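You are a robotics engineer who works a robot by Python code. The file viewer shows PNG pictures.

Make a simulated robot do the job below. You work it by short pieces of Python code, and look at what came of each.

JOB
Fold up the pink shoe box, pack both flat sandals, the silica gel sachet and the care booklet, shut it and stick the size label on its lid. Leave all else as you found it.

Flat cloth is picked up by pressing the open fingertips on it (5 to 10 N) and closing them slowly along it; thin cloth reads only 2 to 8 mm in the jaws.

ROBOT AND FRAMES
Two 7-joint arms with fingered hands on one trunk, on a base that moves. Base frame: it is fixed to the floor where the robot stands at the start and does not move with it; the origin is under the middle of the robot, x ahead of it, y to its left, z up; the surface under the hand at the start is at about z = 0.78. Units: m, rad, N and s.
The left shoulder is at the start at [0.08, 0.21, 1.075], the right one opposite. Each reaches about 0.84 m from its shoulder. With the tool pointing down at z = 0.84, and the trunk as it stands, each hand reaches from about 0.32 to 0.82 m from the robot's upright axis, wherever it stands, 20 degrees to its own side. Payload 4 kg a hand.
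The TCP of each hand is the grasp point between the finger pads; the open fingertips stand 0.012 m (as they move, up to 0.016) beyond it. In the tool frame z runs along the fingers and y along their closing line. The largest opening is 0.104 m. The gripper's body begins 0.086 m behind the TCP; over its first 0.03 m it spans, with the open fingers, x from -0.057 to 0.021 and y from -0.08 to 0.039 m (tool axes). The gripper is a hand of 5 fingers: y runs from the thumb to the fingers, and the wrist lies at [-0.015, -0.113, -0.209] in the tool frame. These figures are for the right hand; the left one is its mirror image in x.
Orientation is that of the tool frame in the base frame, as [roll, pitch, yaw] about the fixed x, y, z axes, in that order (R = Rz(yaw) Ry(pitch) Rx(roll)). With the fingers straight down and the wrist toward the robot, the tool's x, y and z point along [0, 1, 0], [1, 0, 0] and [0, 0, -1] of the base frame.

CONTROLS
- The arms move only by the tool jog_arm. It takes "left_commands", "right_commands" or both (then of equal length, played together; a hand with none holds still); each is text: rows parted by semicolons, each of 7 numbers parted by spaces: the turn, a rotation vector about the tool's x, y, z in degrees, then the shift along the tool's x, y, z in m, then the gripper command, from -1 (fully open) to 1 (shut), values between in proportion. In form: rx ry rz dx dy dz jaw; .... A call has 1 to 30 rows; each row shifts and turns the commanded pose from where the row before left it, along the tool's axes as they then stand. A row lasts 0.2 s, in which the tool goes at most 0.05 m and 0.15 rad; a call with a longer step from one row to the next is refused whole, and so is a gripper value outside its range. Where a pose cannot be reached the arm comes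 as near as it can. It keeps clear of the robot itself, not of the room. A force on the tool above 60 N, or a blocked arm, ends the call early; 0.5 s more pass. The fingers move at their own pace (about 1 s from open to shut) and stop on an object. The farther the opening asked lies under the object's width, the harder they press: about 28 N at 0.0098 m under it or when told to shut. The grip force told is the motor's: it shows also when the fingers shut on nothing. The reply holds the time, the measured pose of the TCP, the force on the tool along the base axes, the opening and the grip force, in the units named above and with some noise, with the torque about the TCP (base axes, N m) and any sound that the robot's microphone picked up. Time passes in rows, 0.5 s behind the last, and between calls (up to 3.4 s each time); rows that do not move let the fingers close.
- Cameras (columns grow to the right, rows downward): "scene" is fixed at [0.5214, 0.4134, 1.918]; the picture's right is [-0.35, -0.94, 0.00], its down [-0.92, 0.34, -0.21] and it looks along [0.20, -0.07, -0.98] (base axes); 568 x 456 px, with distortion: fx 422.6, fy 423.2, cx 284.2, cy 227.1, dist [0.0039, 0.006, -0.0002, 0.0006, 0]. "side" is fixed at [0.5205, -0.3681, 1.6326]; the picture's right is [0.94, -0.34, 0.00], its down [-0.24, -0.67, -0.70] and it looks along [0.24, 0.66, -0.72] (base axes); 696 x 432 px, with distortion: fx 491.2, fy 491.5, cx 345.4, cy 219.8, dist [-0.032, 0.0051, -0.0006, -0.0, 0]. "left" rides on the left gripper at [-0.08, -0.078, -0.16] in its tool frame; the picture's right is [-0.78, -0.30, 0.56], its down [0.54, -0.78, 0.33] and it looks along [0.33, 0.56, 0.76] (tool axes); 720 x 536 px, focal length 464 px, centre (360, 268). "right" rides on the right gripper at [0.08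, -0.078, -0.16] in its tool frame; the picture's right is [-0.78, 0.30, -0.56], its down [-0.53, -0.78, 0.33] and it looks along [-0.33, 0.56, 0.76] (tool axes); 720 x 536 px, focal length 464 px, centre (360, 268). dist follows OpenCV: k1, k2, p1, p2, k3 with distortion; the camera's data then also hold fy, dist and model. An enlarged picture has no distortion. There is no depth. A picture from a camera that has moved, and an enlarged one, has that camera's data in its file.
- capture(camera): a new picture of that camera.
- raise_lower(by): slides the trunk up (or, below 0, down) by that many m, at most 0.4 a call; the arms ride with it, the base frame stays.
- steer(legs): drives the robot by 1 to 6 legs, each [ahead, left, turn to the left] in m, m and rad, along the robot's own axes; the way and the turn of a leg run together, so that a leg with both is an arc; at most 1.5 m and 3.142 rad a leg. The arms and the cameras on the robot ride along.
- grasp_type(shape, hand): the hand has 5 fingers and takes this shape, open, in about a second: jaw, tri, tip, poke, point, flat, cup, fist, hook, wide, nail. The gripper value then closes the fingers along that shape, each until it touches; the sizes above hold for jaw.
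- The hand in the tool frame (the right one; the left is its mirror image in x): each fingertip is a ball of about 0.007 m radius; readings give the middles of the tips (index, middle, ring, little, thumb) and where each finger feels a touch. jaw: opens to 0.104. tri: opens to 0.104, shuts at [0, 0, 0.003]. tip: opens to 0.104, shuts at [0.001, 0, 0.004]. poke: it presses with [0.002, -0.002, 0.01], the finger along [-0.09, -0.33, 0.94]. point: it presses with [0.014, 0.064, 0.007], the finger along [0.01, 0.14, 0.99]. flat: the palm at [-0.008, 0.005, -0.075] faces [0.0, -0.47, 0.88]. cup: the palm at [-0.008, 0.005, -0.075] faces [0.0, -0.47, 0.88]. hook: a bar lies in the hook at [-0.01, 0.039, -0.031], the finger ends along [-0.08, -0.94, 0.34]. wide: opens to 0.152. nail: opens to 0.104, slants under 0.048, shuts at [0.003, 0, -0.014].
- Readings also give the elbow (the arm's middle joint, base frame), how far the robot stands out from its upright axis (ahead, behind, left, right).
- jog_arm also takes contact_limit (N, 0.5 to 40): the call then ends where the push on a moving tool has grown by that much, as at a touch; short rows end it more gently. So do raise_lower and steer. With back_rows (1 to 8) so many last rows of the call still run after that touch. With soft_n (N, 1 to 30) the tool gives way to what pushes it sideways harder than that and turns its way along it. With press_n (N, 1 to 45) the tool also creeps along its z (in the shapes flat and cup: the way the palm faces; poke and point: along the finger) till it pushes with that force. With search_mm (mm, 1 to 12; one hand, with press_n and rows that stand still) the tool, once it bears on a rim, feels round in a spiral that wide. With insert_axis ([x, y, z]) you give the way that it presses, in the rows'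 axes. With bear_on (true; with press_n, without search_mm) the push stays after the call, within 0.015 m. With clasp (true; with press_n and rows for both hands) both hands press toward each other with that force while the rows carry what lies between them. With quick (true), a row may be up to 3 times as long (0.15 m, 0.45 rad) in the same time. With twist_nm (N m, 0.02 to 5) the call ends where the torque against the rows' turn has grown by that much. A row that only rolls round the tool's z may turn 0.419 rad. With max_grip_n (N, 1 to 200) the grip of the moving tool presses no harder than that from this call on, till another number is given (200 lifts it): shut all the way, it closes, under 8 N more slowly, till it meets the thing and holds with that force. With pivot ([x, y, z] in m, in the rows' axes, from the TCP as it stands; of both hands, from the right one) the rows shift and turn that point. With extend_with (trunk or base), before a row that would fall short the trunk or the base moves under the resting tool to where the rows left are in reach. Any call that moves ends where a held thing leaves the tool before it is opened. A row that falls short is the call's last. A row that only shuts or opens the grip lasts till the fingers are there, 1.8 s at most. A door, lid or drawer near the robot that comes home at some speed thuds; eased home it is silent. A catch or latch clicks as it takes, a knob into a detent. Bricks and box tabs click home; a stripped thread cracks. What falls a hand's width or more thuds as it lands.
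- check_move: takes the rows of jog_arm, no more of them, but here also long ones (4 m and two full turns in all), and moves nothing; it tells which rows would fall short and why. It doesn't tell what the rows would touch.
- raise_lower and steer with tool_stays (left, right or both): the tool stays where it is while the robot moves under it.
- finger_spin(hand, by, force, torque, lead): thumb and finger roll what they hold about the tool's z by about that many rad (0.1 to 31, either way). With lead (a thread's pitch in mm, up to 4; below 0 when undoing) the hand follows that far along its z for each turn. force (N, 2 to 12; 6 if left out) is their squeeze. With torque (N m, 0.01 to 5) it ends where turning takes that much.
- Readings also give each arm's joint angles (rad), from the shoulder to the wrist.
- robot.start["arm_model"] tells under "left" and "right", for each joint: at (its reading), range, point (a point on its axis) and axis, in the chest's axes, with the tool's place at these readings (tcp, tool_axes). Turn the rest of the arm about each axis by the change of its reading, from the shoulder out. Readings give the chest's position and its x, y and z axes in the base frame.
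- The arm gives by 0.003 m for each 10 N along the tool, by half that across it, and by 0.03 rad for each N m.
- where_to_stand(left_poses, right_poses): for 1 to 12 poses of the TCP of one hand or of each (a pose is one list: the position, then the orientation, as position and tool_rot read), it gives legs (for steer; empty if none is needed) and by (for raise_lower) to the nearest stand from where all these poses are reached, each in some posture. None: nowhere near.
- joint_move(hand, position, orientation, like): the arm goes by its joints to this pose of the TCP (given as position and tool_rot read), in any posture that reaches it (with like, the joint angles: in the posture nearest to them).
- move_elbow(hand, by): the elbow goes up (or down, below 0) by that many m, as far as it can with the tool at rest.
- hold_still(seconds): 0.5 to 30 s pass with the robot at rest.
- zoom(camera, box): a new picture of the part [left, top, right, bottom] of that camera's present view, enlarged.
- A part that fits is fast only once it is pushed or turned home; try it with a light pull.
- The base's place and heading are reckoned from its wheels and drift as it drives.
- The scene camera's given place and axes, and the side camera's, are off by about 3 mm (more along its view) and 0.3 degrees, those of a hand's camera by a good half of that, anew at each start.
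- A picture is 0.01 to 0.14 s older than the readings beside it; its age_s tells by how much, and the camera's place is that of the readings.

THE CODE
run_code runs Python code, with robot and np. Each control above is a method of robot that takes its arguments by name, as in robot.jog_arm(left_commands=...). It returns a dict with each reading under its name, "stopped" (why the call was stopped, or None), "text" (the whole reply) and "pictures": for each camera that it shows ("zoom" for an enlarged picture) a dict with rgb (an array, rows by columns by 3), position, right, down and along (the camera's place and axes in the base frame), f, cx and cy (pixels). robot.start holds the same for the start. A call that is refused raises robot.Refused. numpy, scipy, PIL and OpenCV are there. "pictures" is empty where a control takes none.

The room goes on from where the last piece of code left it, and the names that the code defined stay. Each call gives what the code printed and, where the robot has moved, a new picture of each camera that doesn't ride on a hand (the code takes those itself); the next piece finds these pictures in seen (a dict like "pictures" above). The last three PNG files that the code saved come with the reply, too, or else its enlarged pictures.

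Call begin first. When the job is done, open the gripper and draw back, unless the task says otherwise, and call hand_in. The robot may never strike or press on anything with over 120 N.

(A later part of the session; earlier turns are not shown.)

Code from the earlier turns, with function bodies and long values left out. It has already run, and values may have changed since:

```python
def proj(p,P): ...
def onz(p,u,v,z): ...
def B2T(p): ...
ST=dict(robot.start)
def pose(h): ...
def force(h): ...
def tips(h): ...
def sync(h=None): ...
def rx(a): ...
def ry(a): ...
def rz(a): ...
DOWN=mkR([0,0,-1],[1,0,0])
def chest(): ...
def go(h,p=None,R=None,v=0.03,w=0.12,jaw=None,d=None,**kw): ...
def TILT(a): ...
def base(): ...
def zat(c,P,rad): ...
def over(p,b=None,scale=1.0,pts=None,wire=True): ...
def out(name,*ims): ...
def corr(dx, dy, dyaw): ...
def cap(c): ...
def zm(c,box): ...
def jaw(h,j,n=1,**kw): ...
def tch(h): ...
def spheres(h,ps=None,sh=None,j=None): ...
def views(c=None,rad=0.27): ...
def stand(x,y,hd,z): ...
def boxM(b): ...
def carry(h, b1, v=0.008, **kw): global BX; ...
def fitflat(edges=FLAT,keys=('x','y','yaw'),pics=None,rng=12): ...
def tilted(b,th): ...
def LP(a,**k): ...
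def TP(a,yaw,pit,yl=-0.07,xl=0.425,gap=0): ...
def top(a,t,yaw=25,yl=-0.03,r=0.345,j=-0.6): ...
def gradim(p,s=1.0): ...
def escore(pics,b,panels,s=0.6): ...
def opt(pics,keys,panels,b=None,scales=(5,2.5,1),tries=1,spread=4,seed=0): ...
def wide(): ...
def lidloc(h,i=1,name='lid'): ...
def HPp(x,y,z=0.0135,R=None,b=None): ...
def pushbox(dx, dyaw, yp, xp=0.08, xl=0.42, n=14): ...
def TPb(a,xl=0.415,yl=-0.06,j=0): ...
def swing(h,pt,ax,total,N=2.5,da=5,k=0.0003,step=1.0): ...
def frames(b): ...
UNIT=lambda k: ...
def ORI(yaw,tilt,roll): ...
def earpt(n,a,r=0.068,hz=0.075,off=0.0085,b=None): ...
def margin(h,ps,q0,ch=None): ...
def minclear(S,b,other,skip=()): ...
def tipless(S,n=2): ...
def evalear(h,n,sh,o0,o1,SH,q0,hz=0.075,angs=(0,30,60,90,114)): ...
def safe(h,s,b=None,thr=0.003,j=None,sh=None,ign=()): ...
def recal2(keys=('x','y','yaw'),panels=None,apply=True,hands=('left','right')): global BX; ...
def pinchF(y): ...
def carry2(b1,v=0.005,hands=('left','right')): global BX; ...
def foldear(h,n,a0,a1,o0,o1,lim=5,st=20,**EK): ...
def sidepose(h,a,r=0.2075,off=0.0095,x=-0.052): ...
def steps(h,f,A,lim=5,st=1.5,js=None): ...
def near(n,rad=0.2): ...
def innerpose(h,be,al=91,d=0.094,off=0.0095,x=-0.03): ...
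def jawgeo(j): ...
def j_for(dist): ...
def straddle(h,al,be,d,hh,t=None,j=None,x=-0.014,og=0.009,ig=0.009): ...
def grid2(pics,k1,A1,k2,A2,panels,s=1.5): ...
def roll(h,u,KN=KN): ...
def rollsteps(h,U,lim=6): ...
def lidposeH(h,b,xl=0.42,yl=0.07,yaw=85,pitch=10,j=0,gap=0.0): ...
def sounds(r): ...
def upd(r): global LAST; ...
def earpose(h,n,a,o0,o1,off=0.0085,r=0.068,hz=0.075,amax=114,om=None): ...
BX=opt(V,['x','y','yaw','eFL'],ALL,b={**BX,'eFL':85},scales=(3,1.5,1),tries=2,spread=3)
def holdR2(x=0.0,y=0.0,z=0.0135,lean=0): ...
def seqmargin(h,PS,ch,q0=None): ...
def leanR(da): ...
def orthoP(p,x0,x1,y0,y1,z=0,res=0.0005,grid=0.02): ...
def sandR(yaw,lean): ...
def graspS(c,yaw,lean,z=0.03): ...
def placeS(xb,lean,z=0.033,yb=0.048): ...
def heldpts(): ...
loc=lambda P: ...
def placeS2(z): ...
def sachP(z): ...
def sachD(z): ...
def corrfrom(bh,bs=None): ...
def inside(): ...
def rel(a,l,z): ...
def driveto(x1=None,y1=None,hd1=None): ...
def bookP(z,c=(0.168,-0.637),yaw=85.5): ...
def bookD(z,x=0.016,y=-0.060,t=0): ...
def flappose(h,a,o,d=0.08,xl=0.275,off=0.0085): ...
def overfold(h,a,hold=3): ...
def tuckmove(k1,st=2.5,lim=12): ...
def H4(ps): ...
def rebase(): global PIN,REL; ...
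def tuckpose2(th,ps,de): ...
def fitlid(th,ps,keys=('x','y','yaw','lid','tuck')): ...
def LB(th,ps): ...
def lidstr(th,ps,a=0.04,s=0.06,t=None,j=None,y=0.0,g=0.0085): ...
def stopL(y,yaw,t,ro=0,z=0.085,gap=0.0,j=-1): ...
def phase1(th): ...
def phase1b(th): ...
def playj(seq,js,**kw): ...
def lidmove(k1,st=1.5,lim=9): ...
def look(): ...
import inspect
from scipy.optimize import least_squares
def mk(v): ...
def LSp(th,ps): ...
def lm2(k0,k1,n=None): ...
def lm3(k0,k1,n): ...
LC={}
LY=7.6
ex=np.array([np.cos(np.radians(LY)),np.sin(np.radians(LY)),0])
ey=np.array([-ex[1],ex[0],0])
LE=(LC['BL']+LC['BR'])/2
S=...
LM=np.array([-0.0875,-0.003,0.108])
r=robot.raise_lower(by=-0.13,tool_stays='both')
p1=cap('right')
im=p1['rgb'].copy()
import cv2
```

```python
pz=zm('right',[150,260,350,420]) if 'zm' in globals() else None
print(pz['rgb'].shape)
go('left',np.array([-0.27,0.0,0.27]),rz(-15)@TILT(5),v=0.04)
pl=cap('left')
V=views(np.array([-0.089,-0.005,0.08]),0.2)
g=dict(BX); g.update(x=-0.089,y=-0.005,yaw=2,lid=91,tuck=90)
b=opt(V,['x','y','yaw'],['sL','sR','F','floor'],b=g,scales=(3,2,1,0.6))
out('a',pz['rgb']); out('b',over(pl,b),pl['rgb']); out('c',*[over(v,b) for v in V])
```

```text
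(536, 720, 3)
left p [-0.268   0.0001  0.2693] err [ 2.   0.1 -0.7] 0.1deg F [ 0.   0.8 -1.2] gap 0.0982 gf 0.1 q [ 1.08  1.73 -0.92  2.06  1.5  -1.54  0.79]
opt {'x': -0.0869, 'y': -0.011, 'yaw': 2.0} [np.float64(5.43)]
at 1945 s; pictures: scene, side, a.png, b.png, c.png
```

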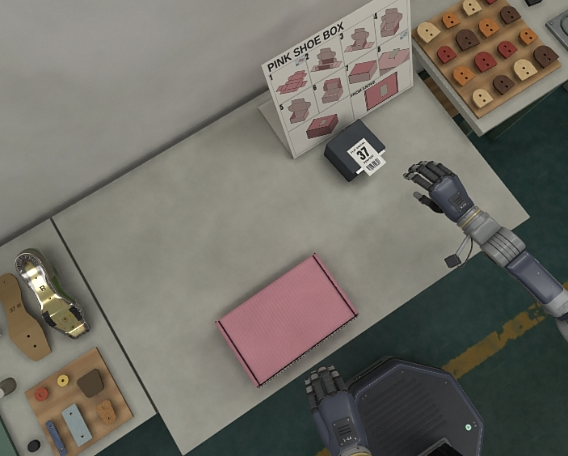

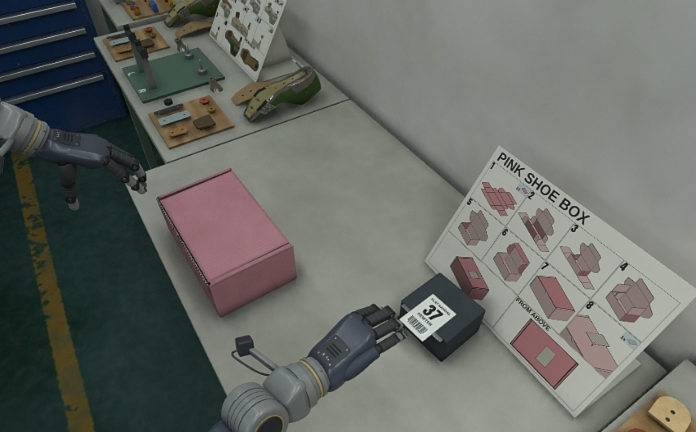

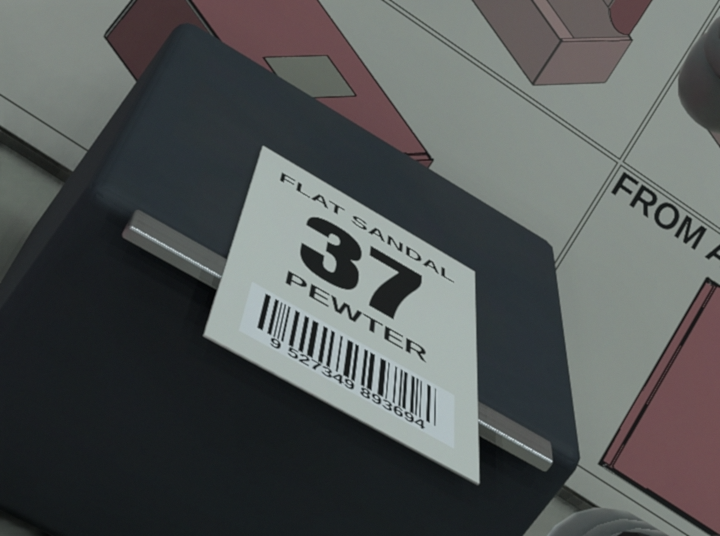

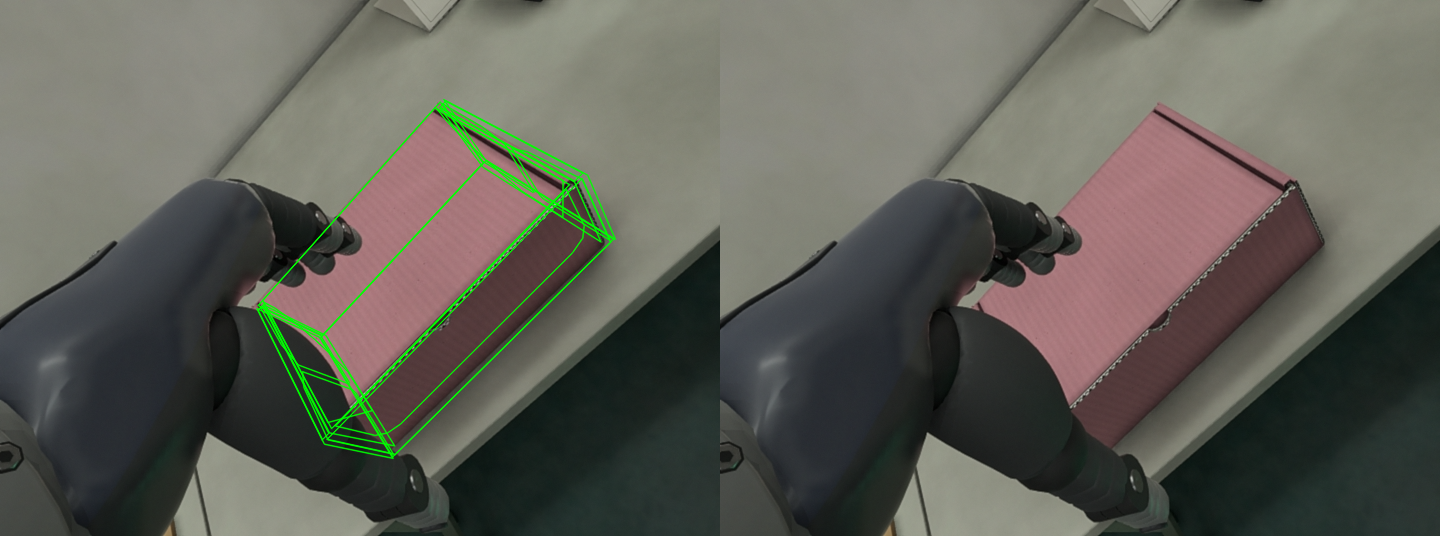

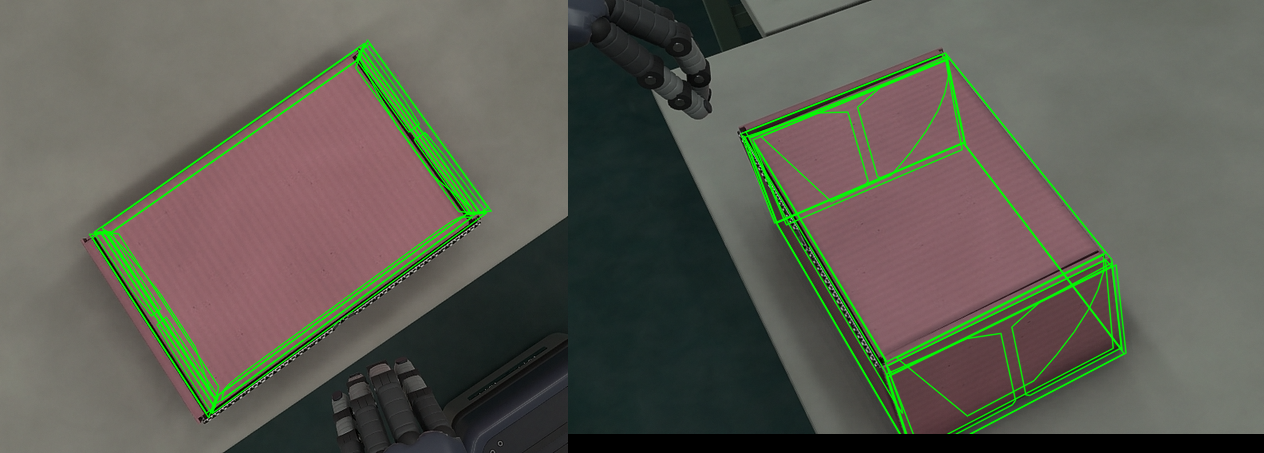

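```python
BX.update(x=-0.0888,y=-0.003,yaw=2.1,lid=91,tuck=90,B=90)
obs=[(pz,263,146,'TL'),(pz,474,270,'TR'),(pz,480,484,'BR'),(pz,204,335,'BL'),(pl,435,110,'lidBR'),(pl,563,188,'lidFR'),(pl,263,309,'lidBL')]
A=[];Bq=[]
for p,u,v,n in obs:
    z=LC[n][2] if n[:3]=='lid' else 0.074
    q=onz(p,u,v,z); print(n,q,LC[n]-q); A.append(q[:2]);Bq.append(LC[n][:2])
# PnP of the label in the hand camera alone
def labpts(v,L=0.09,W=0.06):
    R=rz(v[3])@ry(v[4])@rx(v[5])
    return [np.array(v[:3])+R@np.array(c) for c in [(L/2,W/2,0),(L/2,-W/2,0),(-L/2,-W/2,0),(-L/2,W/2,0)]]
def res(v):
    return np.concatenate([np.ravel(proj(pz,P))-np.array(o[1:3]) for P,o in zip(labpts(v),obs[:4])])
s=least_squares(res,[0.149,-0.41,0.074,7.6,0,0]); print(s.x,s.fun)
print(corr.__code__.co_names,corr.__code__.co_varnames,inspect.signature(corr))
```

```text
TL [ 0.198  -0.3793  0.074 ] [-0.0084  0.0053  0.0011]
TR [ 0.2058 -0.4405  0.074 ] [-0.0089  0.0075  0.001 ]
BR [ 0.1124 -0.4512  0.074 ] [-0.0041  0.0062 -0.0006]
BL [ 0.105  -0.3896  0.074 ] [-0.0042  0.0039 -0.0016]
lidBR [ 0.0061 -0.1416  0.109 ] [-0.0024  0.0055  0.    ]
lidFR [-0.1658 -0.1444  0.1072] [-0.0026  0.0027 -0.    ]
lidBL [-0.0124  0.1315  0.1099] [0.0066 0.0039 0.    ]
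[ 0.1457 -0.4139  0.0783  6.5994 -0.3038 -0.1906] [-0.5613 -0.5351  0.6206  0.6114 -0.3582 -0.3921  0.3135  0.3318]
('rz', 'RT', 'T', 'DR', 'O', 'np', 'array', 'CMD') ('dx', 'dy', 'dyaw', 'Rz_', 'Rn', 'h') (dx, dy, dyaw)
at 1945 s; pictures: none, as the robot has not moved
```

```python
p0=pose('right')[0].copy()
corr(-0.002,0.0045,0)
print(pose('right')[0]-p0)
go('left',np.array([-0.30,0.14,0.27]),DOWN,v=0.04)
TP=60
Rp=rz(LY)@TILT(TP)
PK=LE+0.0125*ex+np.array([0,0,0.001])-Rp@np.array([-0.002,0,0.0035])
print(PK)
go('right',PK-0.06*ex+np.array([0,0,0.03]),Rp,v=0.025,jaw=0.3)
print(ST['right_elbow'],tips('right'))
go('right',PK-0.04*ex,Rp,v=0.012,contact_limit=6)
p2=cap('right')
u=np.ravel(proj(p2,(LC['TL']+LC['BR'])/2)); print(u)
pz2=zm('right',[int(u[0]-130),int(u[1]-90),int(u[0]+130),int(u[1]+104)])
im=pz2['rgb'].copy()
for n in ['TL','TR','BR','BL']:
    u=np.ravel(proj(pz2,LC[n])); print(n,u)
    cv2.circle(im,(int(u[0]),int(u[1])),3,(0,255,0),1)
out('a',p2['rgb'],im)
out('b',zat('side',LE,0.16)['rgb'],zat('scene',LE,0.16)['rgb'])
```

```text
[ 0.002  -0.0045  0.    ]
left p [-0.3005  0.1382  0.2685] err [-0.5 -1.8 -1.5] 0.1deg F [ 0.   0.1 -0.2] gap 0.0982 gf 0.1 q [ 1.45  1.63 -0.81  2.01  1.58 -1.7   0.59]
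[ 0.1136 -0.4121  0.0762]
right p [ 0.0555 -0.4211  0.1064] err [ 1.3 -1.1  0.1] 0.2deg F [0.5 0.  0.2] gap 0.0343 gf 0.0 q [ 0.61  0.75 -0.87  1.09  0.26  0.07  0.29]
[0.2301, -0.1903, 0.8606] [[ 0.0714 -0.4126  0.1253]
 [ 0.0727 -0.4297  0.1251]
 [ 0.0732 -0.4476  0.1283]
 [ 0.0649 -0.4627  0.1369]
 [ 0.0445 -0.4225  0.0823]]
right p [ 0.0748 -0.4175  0.0759] err [ 0.8 -0.  -0.4] 0.3deg F [ 0.2 -0.2 -0.2] gap 0.0343 gf 0.0 q [ 0.51  0.78 -0.82  0.91  0.26  0.19  0.28]
[313.5078 319.1345]
TL [210.4477 139.7748]
TR [418.0327 269.4314]
BR [555.2557 389.3356]
BL [271.4794 223.4163]
at 1950 s; pictures: scene, side, a.png, b.png
```

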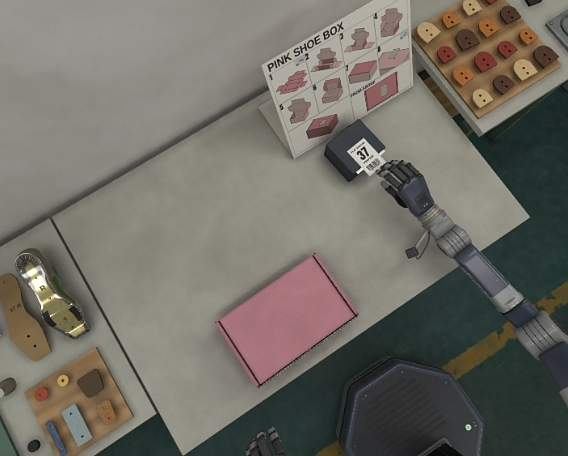

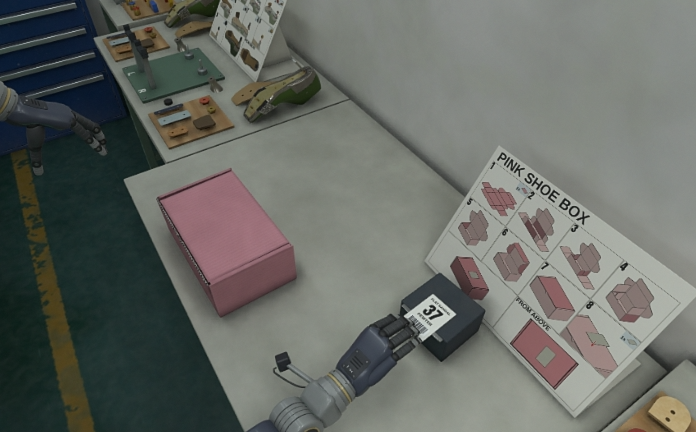

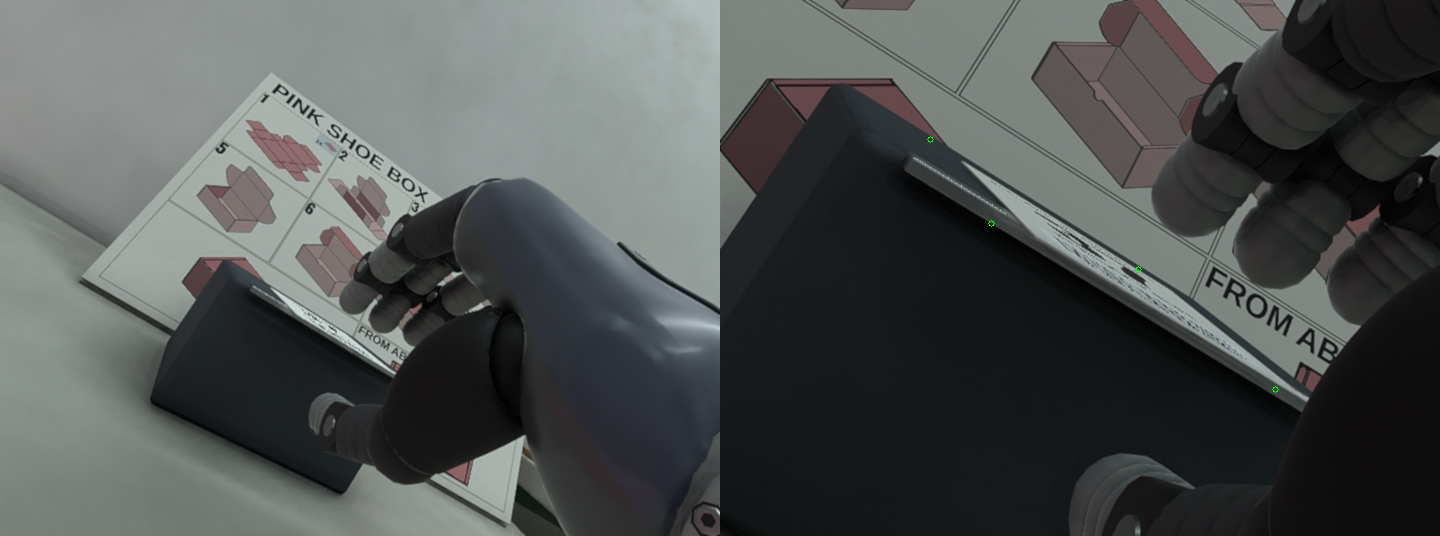

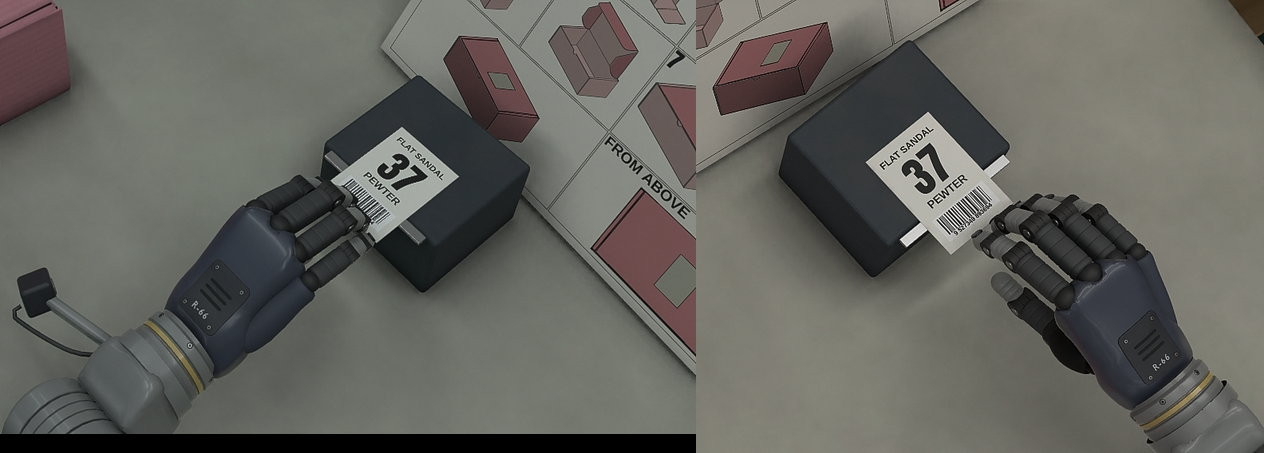

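```python
corr(0.004,-0.009,0); sync('right'); sync('left')
print('elbow',B2T(np.array(ST['right_elbow'])))
p2=cap('right')
u=np.ravel(proj(p2,(LC['TL']+LC['BR'])/2)); print(u)
pz2=zm('right',[int(u[0]-100),int(u[1]-70),int(u[0]+100),int(u[1]+79)])
im=pz2['rgb'].copy()
for n in ['TL','TR','BR','BL','barLf','barLb','barRf']:
    u=np.ravel(proj(pz2,LC[n])); print(n,u)
    cv2.circle(im,(int(u[0]),int(u[1])),3,(0,255,0),1)
for P in ([0.1295,-0.3527,0],[0.1459,-0.4688,0]):
    u=np.ravel(proj(p2,np.array(P))); print(u)
out('a',p2['rgb'],im)
```

```text
elbow [-0.4795 -0.5153  0.0867]
[325.7028 326.3781]
TL [164.9612 110.8159]
TR [427.7146 274.9805]
BR [614.7021 434.9205]
BL [259.1894 227.021 ]
barLf [106.9319 117.8184]
barLb [101.9457 102.096 ]
barRf [637.0188 457.0934]
[153.6056 400.9903]
[341.4551 489.9518]
at 1950 s; pictures: a.png
```

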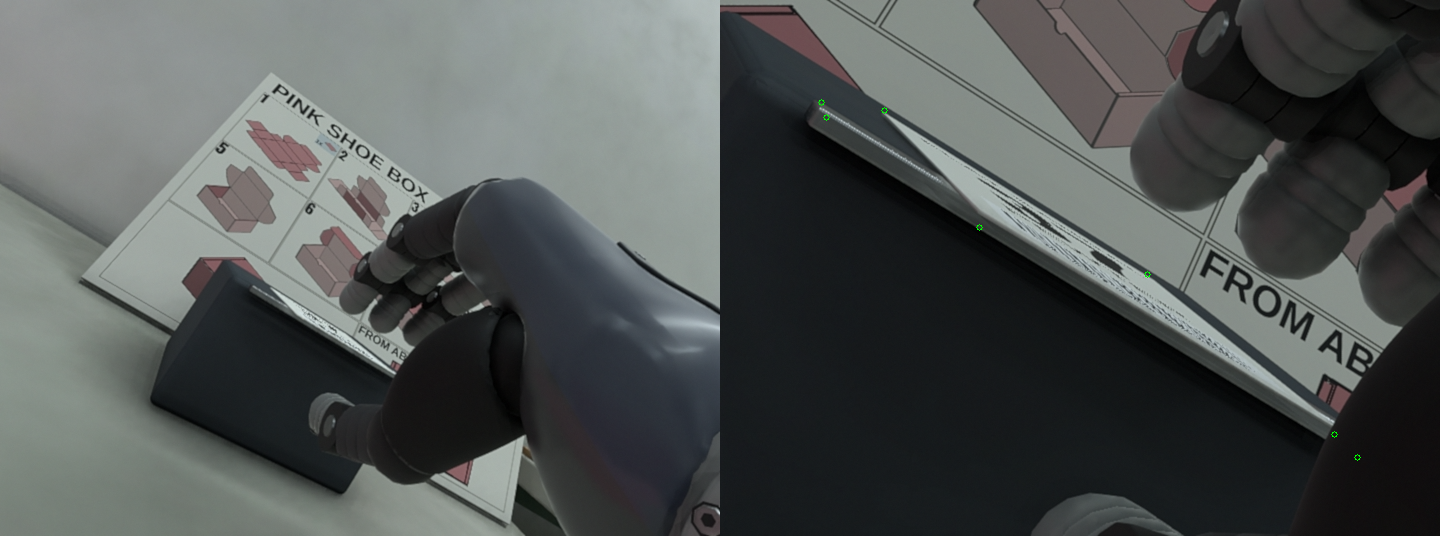

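```python
LE[2]=0.0748
PK=LE+0.0150*ex+np.array([0,0,0.0005])-Rp@np.array([-0.002,0,0.0035])
go('right',PK-0.035*ex,Rp,v=0.01)
go('right',PK,Rp,v=0.008,contact_limit=5)
print(ST['stopped'],tch('right'))
T_=tips('right'); print([(round((t-LE)@ex,4),round((t-LE)@ey,4),round(t[2]-LE[2],4)) for t in T_])
jaw('right',0.65,2,max_grip_n=8)
T_=tips('right'); print([(round((t-LE)@ex,4),round((t-LE)@ey,4),round(t[2]-LE[2],4)) for t in T_],tch('right'))
p2=cap('right')
pz2=zm('right',[260,240,460,389])
out('a',p2['rgb'],pz2['rgb'])
out('b',zat('side',LE,0.08)['rgb'],zat('scene',LE,0.08)['rgb'])
```

```text
right p [ 0.0821 -0.4176  0.0772] err [ 0.7 -1.2  0.1] 0.3deg F [ 1.5 -0.3 -0.8] gap 0.0343 gf 0.1 q [ 0.5   0.82 -0.84  0.84  0.27  0.23  0.31]
right p [ 0.1169 -0.4147  0.079 ] err [ 0.8 -2.9  1.9] 0.3deg F [0.8 1.  0.3] gap 0.0343 gf 0.0 q [ 0.37  0.94 -0.81  0.6   0.3   0.32  0.34]
None None
[(np.float64(0.0291), np.float64(0.0052), np.float64(0.0232)), (np.float64(0.0282), np.float64(-0.0119), np.float64(0.023)), (np.float64(0.0263), np.float64(-0.0297), np.float64(0.026)), (np.float64(0.0159), np.float64(-0.0436), np.float64(0.0345)), (np.float64(0.0015), np.float64(-0.0007), np.float64(-0.02))]
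[(np.float64(0.0241), np.float64(0.0048), np.float64(0.0155)), (np.float64(0.0239), np.float64(-0.0124), np.float64(0.0155)), (np.float64(0.022), np.float64(-0.0298), np.float64(0.0182)), (np.float64(0.0111), np.float64(-0.0434), np.float64(0.0261)), (np.float64(0.0057), np.float64(-0.0008), np.float64(-0.0128))] None
at 1954 s; pictures: scene, side, a.png, b.png
```

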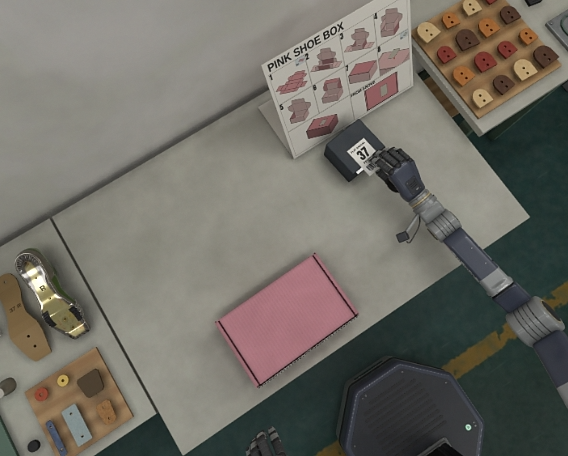

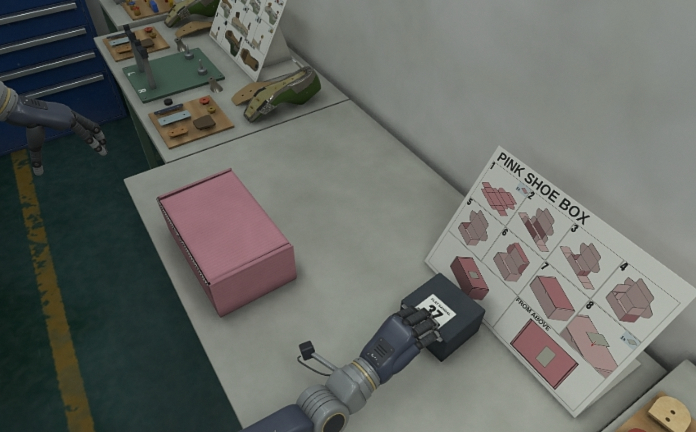

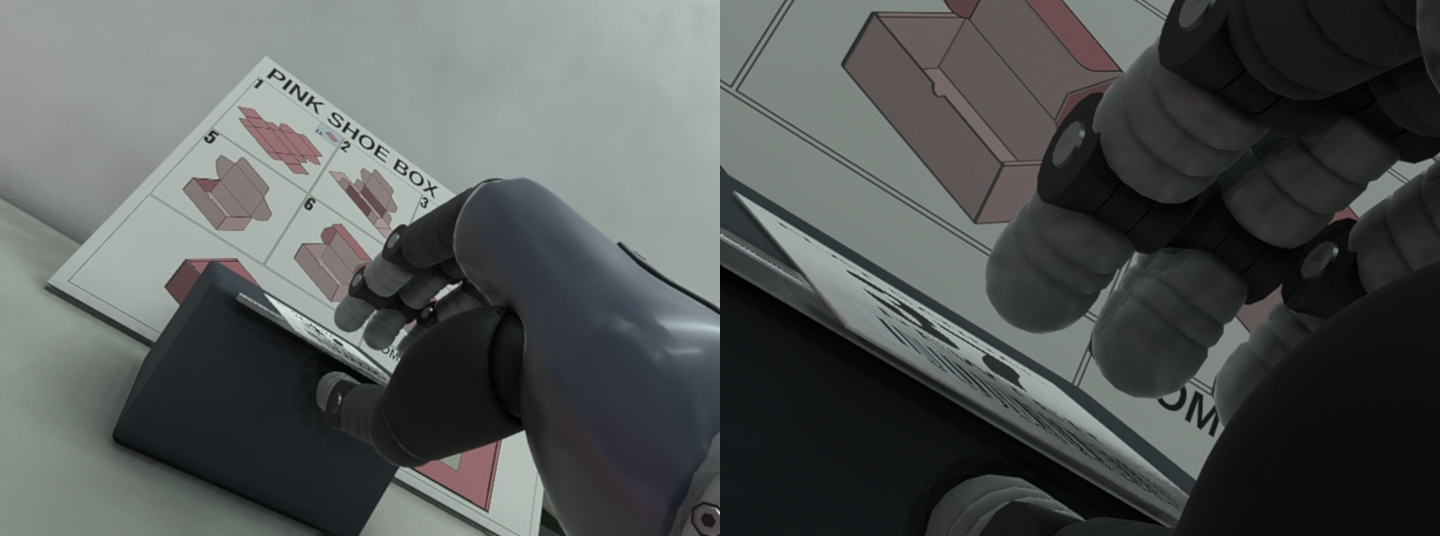

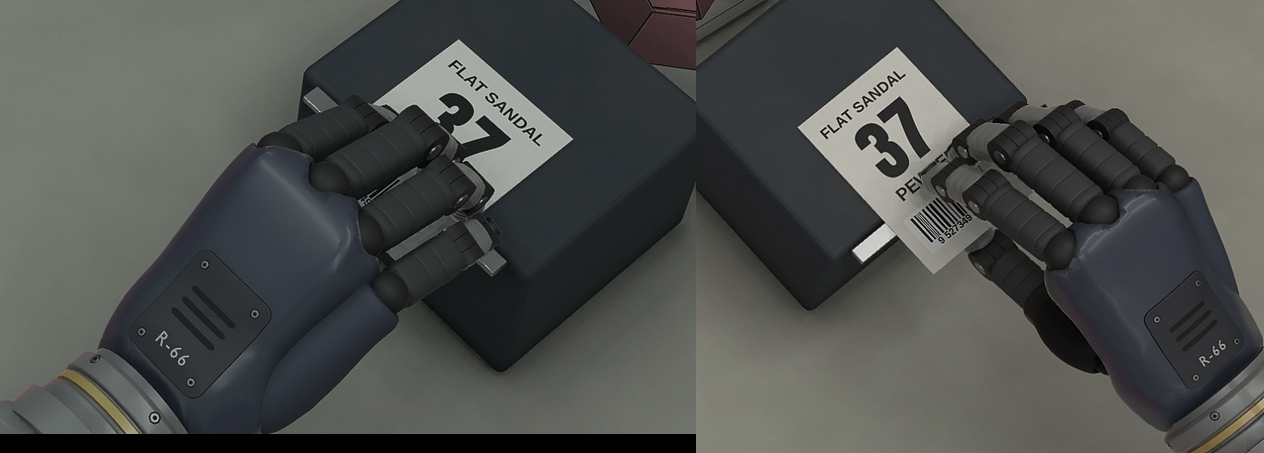

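```python
go('right',d=0.0015*ex,v=0.005)
def rep():
    T_=tips('right'); print([(float(round((t-LE)@ex,4)),float(round((t-LE)@ey,4)),float(round(t[2]-LE[2],4))) for t in T_[[0,1,2,4]]],tch('right'),force('right').round(1),ST['right_finger_gap'],ST['right_grip_force'] if 'right_grip_force' in ST else '')
for j in (0.8,0.92,1.0):
    jaw('right',j,2,max_grip_n=8); rep()
jaw('right',1.0,4,max_grip_n=8); rep()
p2=cap('right')
pz2=zm('right',[240,230,460,394])
out('a',p2['rgb'],pz2['rgb'])
out('b',zat('side',LE,0.08)['rgb'],zat('scene',LE,0.08)['rgb'])
```

```text
right p [ 0.1173 -0.4152  0.0791] err [-0.3 -3.6  2. ] 0.3deg F [0.4 0.3 0.1] gap 0.0187 gf 0.0 q [ 0.37  0.94 -0.81  0.59  0.3   0.32  0.34]
[(0.02, 0.0046, 0.0118), (0.0197, -0.0123, 0.0122), (0.0171, -0.0294, 0.0118), (0.0098, -0.0007, -0.0018)] right_touch: [[0.006, 0.0038, 0.006], -, -, -, [0.0009, -0.0022, -0.0007]] [0.2 0.5 0.6] 0.009 
[(0.0199, 0.0056, 0.011), (0.019, -0.013, 0.011), (0.0153, -0.0277, 0.0099), (0.0108, -0.0003, -0.0011)] right_touch: [[0.0055, 0.0047, 0.0053], [-0.0102, 0.0031, 0.0072], [-0.0271, 0.001, 0.0029], -, [0.0001, -0.0032, -0.0036]] [-0.2  0.4  0.8] 0.008 
[(0.0198, 0.0055, 0.0109), (0.0188, -0.0131, 0.0109), (0.0162, -0.029, 0.0111), (0.0106, -0.0003, -0.0012)] right_touch: [[0.0062, 0.0056, 0.0047], [-0.0093, 0.0041, 0.0074], [-0.0276, 0.0009, 0.003], -, [0.0, -0.0028, -0.0045]] [-0.1 -0.5  0.6] 0.008 
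[(0.0199, 0.0055, 0.0109), (0.0189, -0.0131, 0.0109), (0.0157, -0.028, 0.0094), (0.0107, -0.0004, -0.0012)] right_touch: [[0.0058, 0.0052, 0.005], [-0.0094, 0.0046, 0.0067], [-0.0264, 0.0012, 0.0026], -, [0.0009, -0.0031, -0.0052]] [ 0.1 -0.6  0.4] 0.0083
at 1960 s; pictures: scene, side, a.png, b.png
```

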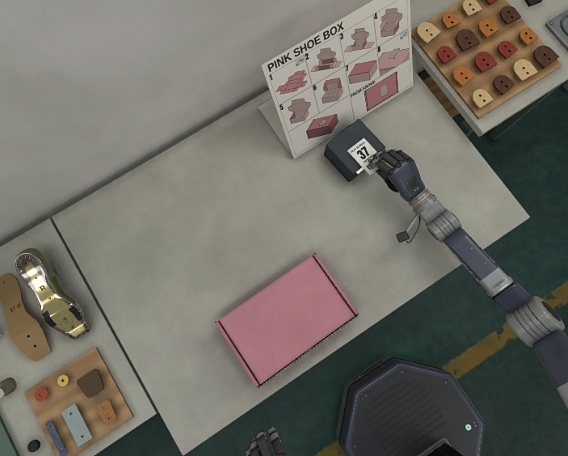

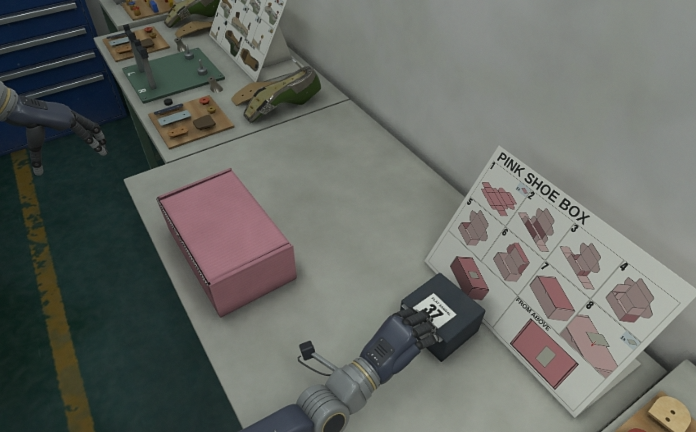

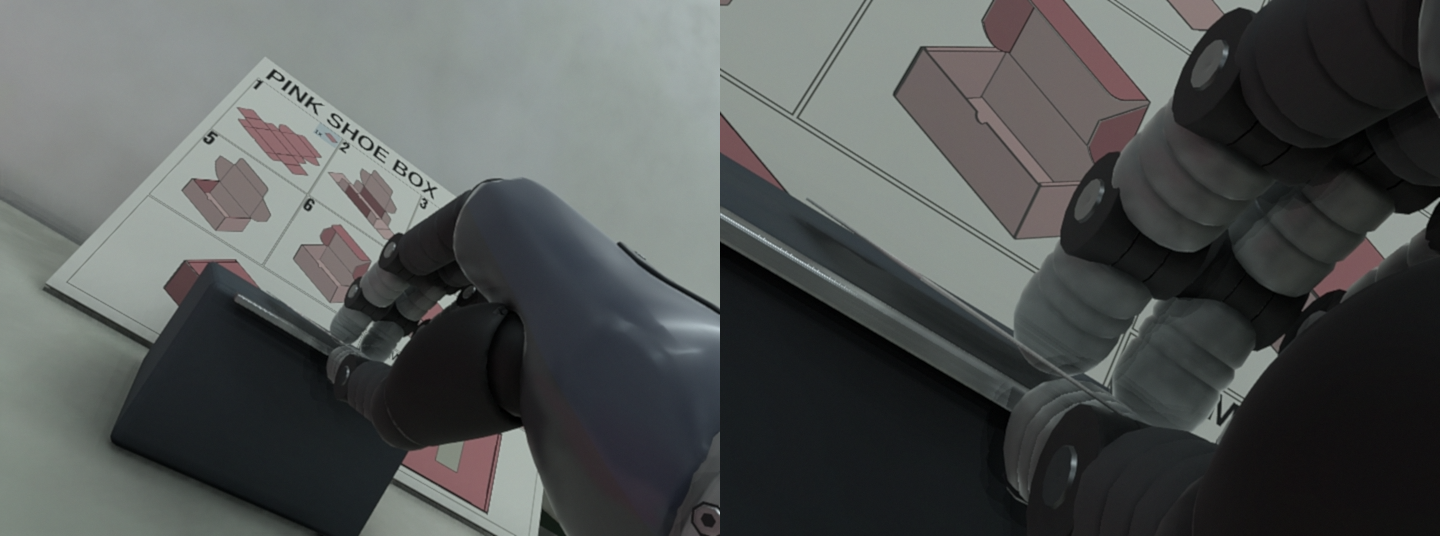

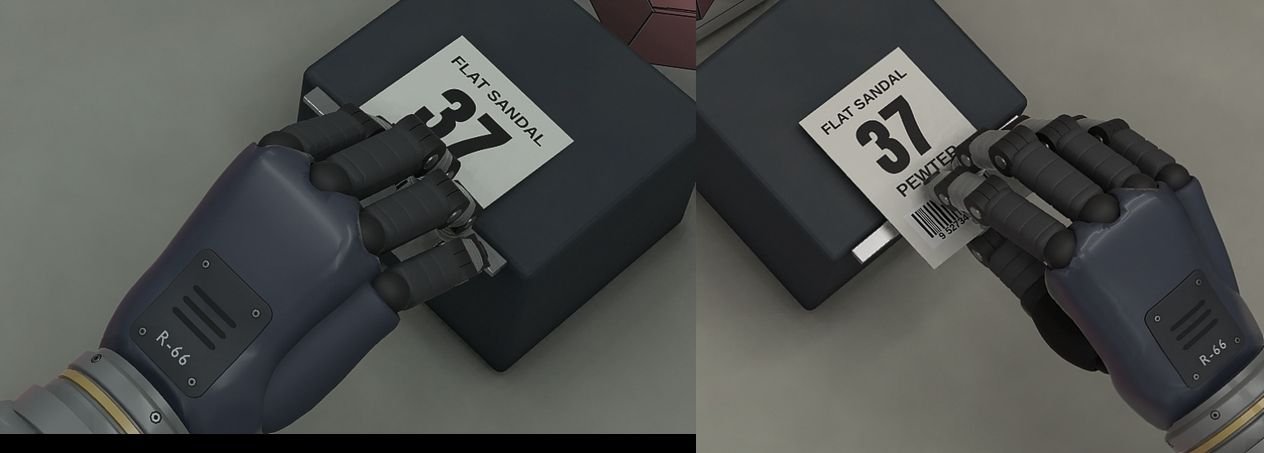

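```python
go('right',d=np.array([0,0,0.015]),v=0.004); rep(); print(ST['stopped'])
a1=zm('right',[200,200,460,394])
go('right',d=np.array([0,0,0.025]),v=0.006); rep(); print(ST['stopped'])
a2=zm('right',[200,200,460,394])
out('a',a1['rgb'],a2['rgb'])
P=pose('right')[0]+0.03*ex
s1=zat('side',P,0.08); s2=zat('scene',P,0.08)
out('b',s1['rgb'],s2['rgb'])
```

```text
right p [ 0.1161 -0.4134  0.0922] err [-1.5 -1.8  0.1] 0.3deg F [-0.2 -0.1  0.6] gap 0.0078 gf 7.5 q [ 0.39  0.95 -0.81  0.65  0.29  0.27  0.35]
[(0.0191, 0.0073, 0.0237), (0.0182, -0.0111, 0.0222), (0.0131, -0.0262, 0.0225), (0.0105, 0.001, 0.0122)] right_touch: [[0.0069, 0.0051, 0.0038], [-0.0094, 0.0012, 0.0042], [-0.0273, 0.0003, 0.0014], -, [0.001, 0.0009, -0.0012]] [-0.2 -0.1  0.6] 0.0078 
None
right p [ 0.1176 -0.4129  0.1171] err [-0.  -1.3  0. ] 0.3deg F [0.8 0.2 0.2] gap 0.0034 gf 8.0 q [ 0.42  0.96 -0.82  0.72  0.29  0.2   0.36]
[(0.0207, 0.0059, 0.0466), (0.0197, -0.0099, 0.047), (0.0156, -0.0259, 0.0489), (0.0137, 0.0019, 0.0382)] right_touch: [[0.0064, 0.0024, 0.0032], [-0.0112, 0.0006, 0.002], -, -, [0.0, 0.0018, 0.0027]] [0.8 0.2 0.2] 0.0034 
None
at 1962 s; pictures: scene, side, a.png, b.png
```

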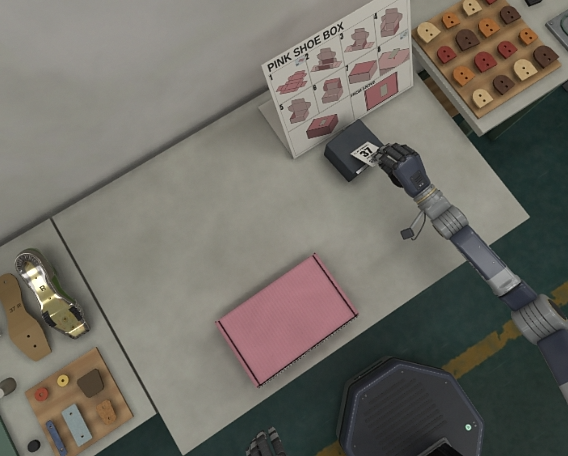

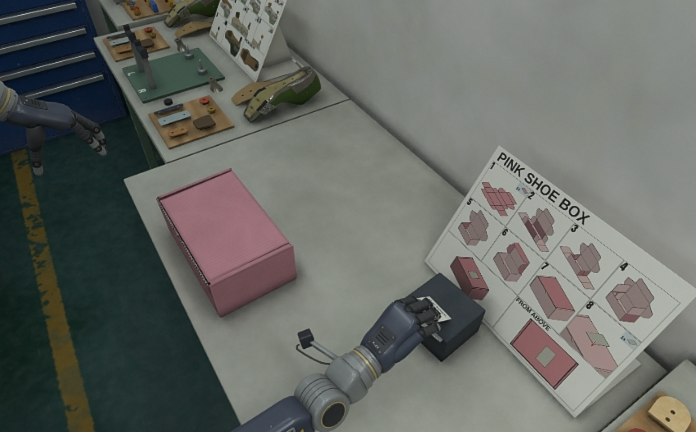

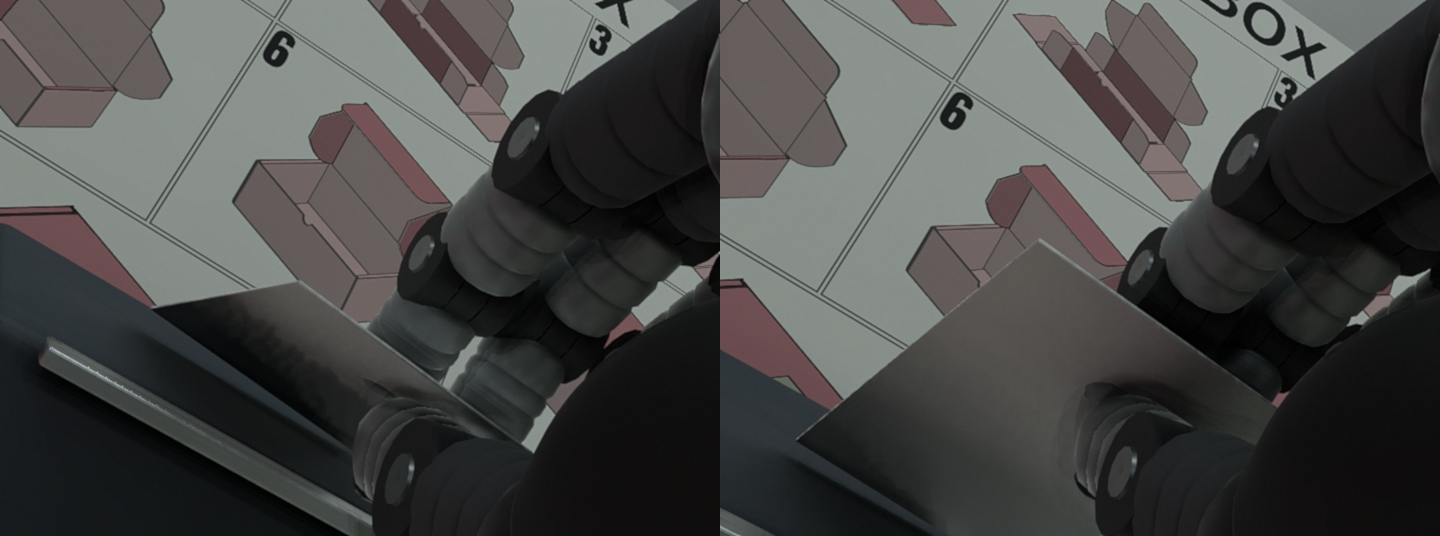

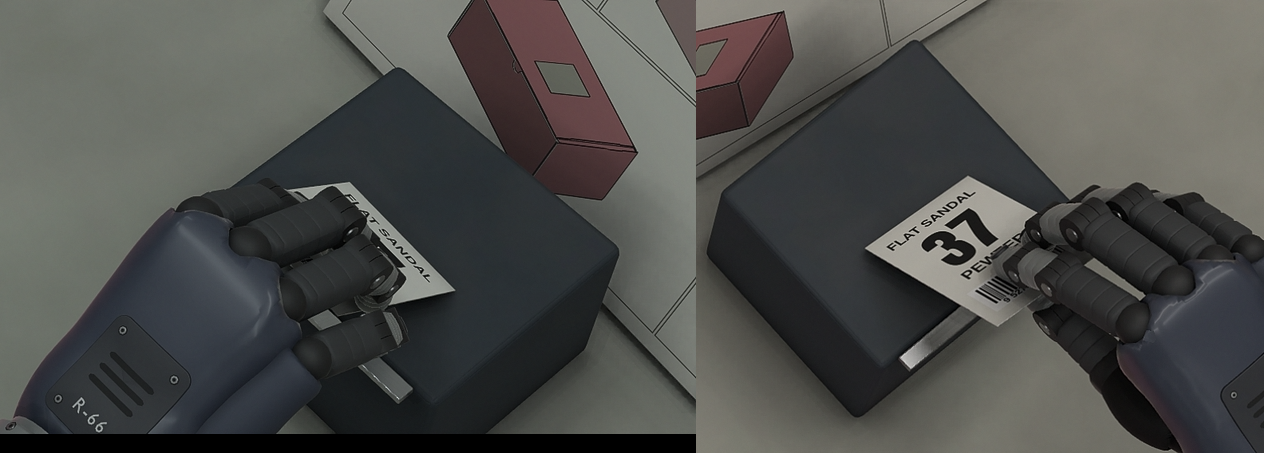

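```python
go('right',d=np.array([0,0,0.02]),v=0.006); rep()
go('right',d=np.array([-0.02,0,0.035]),v=0.01); rep(); print(ST['stopped'])
a2=zm('right',[160,200,460,424])
out('a',a2['rgb'])
P=pose('right')[0]+pose('right')[1]@np.array([0,0,0.03])
s1=zat('side',P,0.07); s2=zat('scene',P,0.07)
out('b',s1['rgb'],s2['rgb'])
PH=pose('right')
```

```text
right p [ 0.1179 -0.4145  0.1381] err [ 0.3 -2.9  1. ] 0.3deg F [ 0.7 -0.5 -0.1] gap 0.0034 gf 7.9 q [ 0.43  0.98 -0.83  0.77  0.29  0.14  0.38]
[(0.0208, 0.0043, 0.0676), (0.0198, -0.0115, 0.068), (0.0158, -0.0276, 0.0699), (0.0138, 0.0003, 0.0592)] right_touch: [[0.0063, 0.0023, 0.0031], [-0.0111, 0.0014, 0.0009], -, -, [0.0001, 0.0011, 0.0021]] [ 0.7 -0.5 -0.1] 0.0034 
right p [ 0.0978 -0.4143  0.1729] err [ 0.2 -2.7  0.8] 0.3deg F [ 0.  -0.3  1.1] gap 0.0049 gf 8.4 q [ 0.51  0.96 -0.85  0.97  0.29  0.    0.38]
[(0.0002, 0.0077, 0.1023), (-0.0001, -0.0086, 0.1028), (-0.0042, -0.0246, 0.1047), (-0.0077, 0.0017, 0.0938)] right_touch: [[0.0065, 0.0025, 0.0018], [-0.0109, 0.0003, 0.0027], -, -, [0.0006, 0.001, 0.0019]] [ 0.  -0.3  1.1] 0.0049 
None
at 1965 s; pictures: scene, side, a.png, b.png
```

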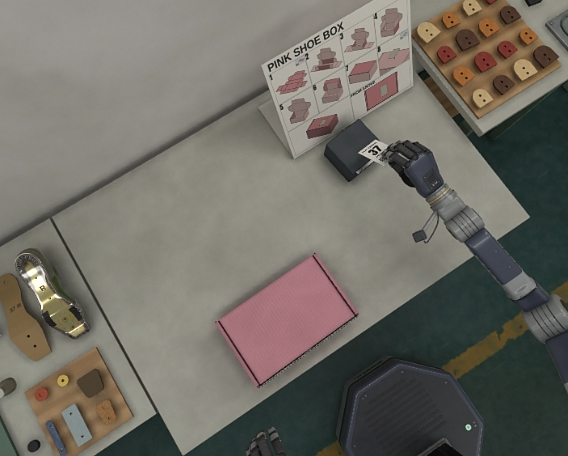

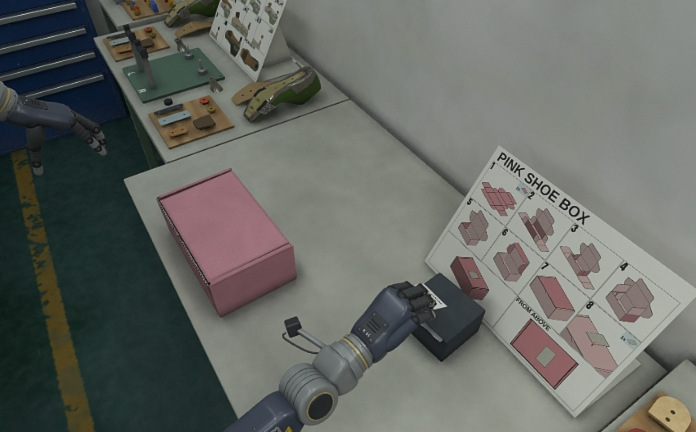

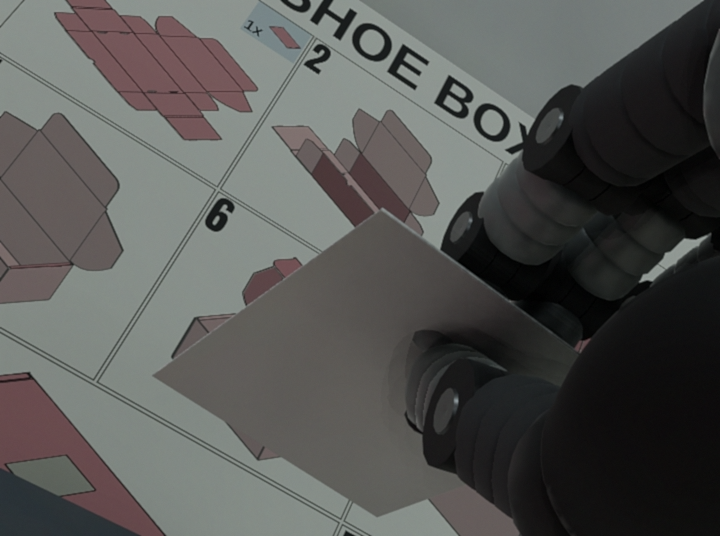

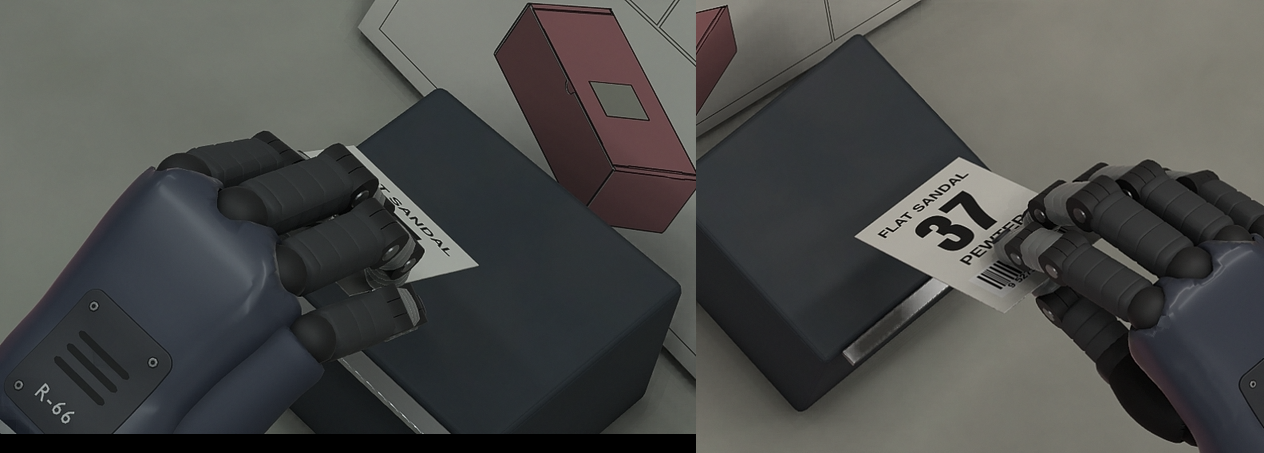

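```python
IDX={'TL':0,'TR':1,'BR':2,'BL':3}
def labfit(obs,v0):
    def res(v):
        Q=labpts(v)
        return np.concatenate([np.ravel(proj(p,Q[IDX[n]]))-np.array([u,w]) for p,u,w,n in obs])
    s=least_squares(res,v0); return s.x,s.fun
obs=[(a2,381,208,'BL'),(a2,152,376,'TL'),(a2,378,517,'TR'),(s2,158,236,'TL'),(s2,263,156,'TR'),(s2,309,312,'BL'),(s1,354,145,'TL'),(s1,479,266,'TR')]
v0=[0.125,-0.41,0.155,7.6,35,0]
for o in (obs,obs[:3]+[],obs[3:]):
    v,f=labfit(o,v0); Rl=rz(v[3])@ry(v[4])@rx(v[5])
    print(v,np.round(f,1)); print('  tool',PH[1].T@(v[:3]-PH[0]),(PH[1].T@Rl).round(3).tolist())
v,f=labfit(obs,v0); Rl=rz(v[3])@ry(v[4])@rx(v[5])
LT=(PH[1].T@(v[:3]-PH[0]),PH[1].T@Rl)
print([ (PH[1].T@(q-PH[0])).round(4) for q in labpts(v)])
```

```text
[ 0.1243 -0.4103  0.1579  8.3133 37.3867  4.3587] [-0.2  1.   2.5  0.4 -2.9 -2.7  1.7 -1.   1.5  0.1 -2.4 -2.  -1.3  1.3 -2.1  0.9]
  tool [0.0003 0.0004 0.0307] [[0.008, 0.998, -0.064], [-0.129, 0.064, 0.99], [0.992, 0.001, 0.129]]
[ 0.1182 -0.4094  0.1585  8.0684 36.6124  4.2361] [ 0.  0.  0.  0. -0.  0.]
  tool [ 0.0021 -0.0021  0.0253] [[0.004, 0.998, -0.065], [-0.116, 0.065, 0.991], [0.993, 0.003, 0.116]]
[ 0.1244 -0.4107  0.1566  9.1564 35.8833  5.0174] [ 0.6 -1.4 -0.8 -0.7 -0.2  0.  -0.8  0.5 -0.8  0.1]
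  tool [-0.     -0.0007  0.0314] [[0.02, 0.998, -0.067], [-0.103, 0.069, 0.992], [0.994, -0.013, 0.104]]
[array([ 0.0306, -0.0035,  0.0754]), array([-0.0293, -0.0073,  0.0753]), array([-0.0299,  0.0043, -0.0139]), array([ 0.0299,  0.0082, -0.0139])]
at 1965 s; pictures: none, as the robot has not moved
```

```python
C1=robot.zoom(camera='side',box=[490,305,620,395])['pictures']['zoom']; C2=robot.zoom(camera='scene',box=[345,52,420,112])['pictures']['zoom']
C3=robot.zoom(camera='side',box=[420,235,530,305])['pictures']['zoom']
C4=robot.zoom(camera='side',box=[545,295,650,385])['pictures']['zoom']
out('a',cv2.resize(C1['rgb'],None,fx=2,fy=2,interpolation=cv2.INTER_CUBIC)); out('b',cv2.resize(C2['rgb'],None,fx=2,fy=2,interpolation=cv2.INTER_CUBIC)); out('c',C3['rgb'],C4['rgb'])
```

```text
at 1965 s; pictures: a.png, b.png, c.png
```

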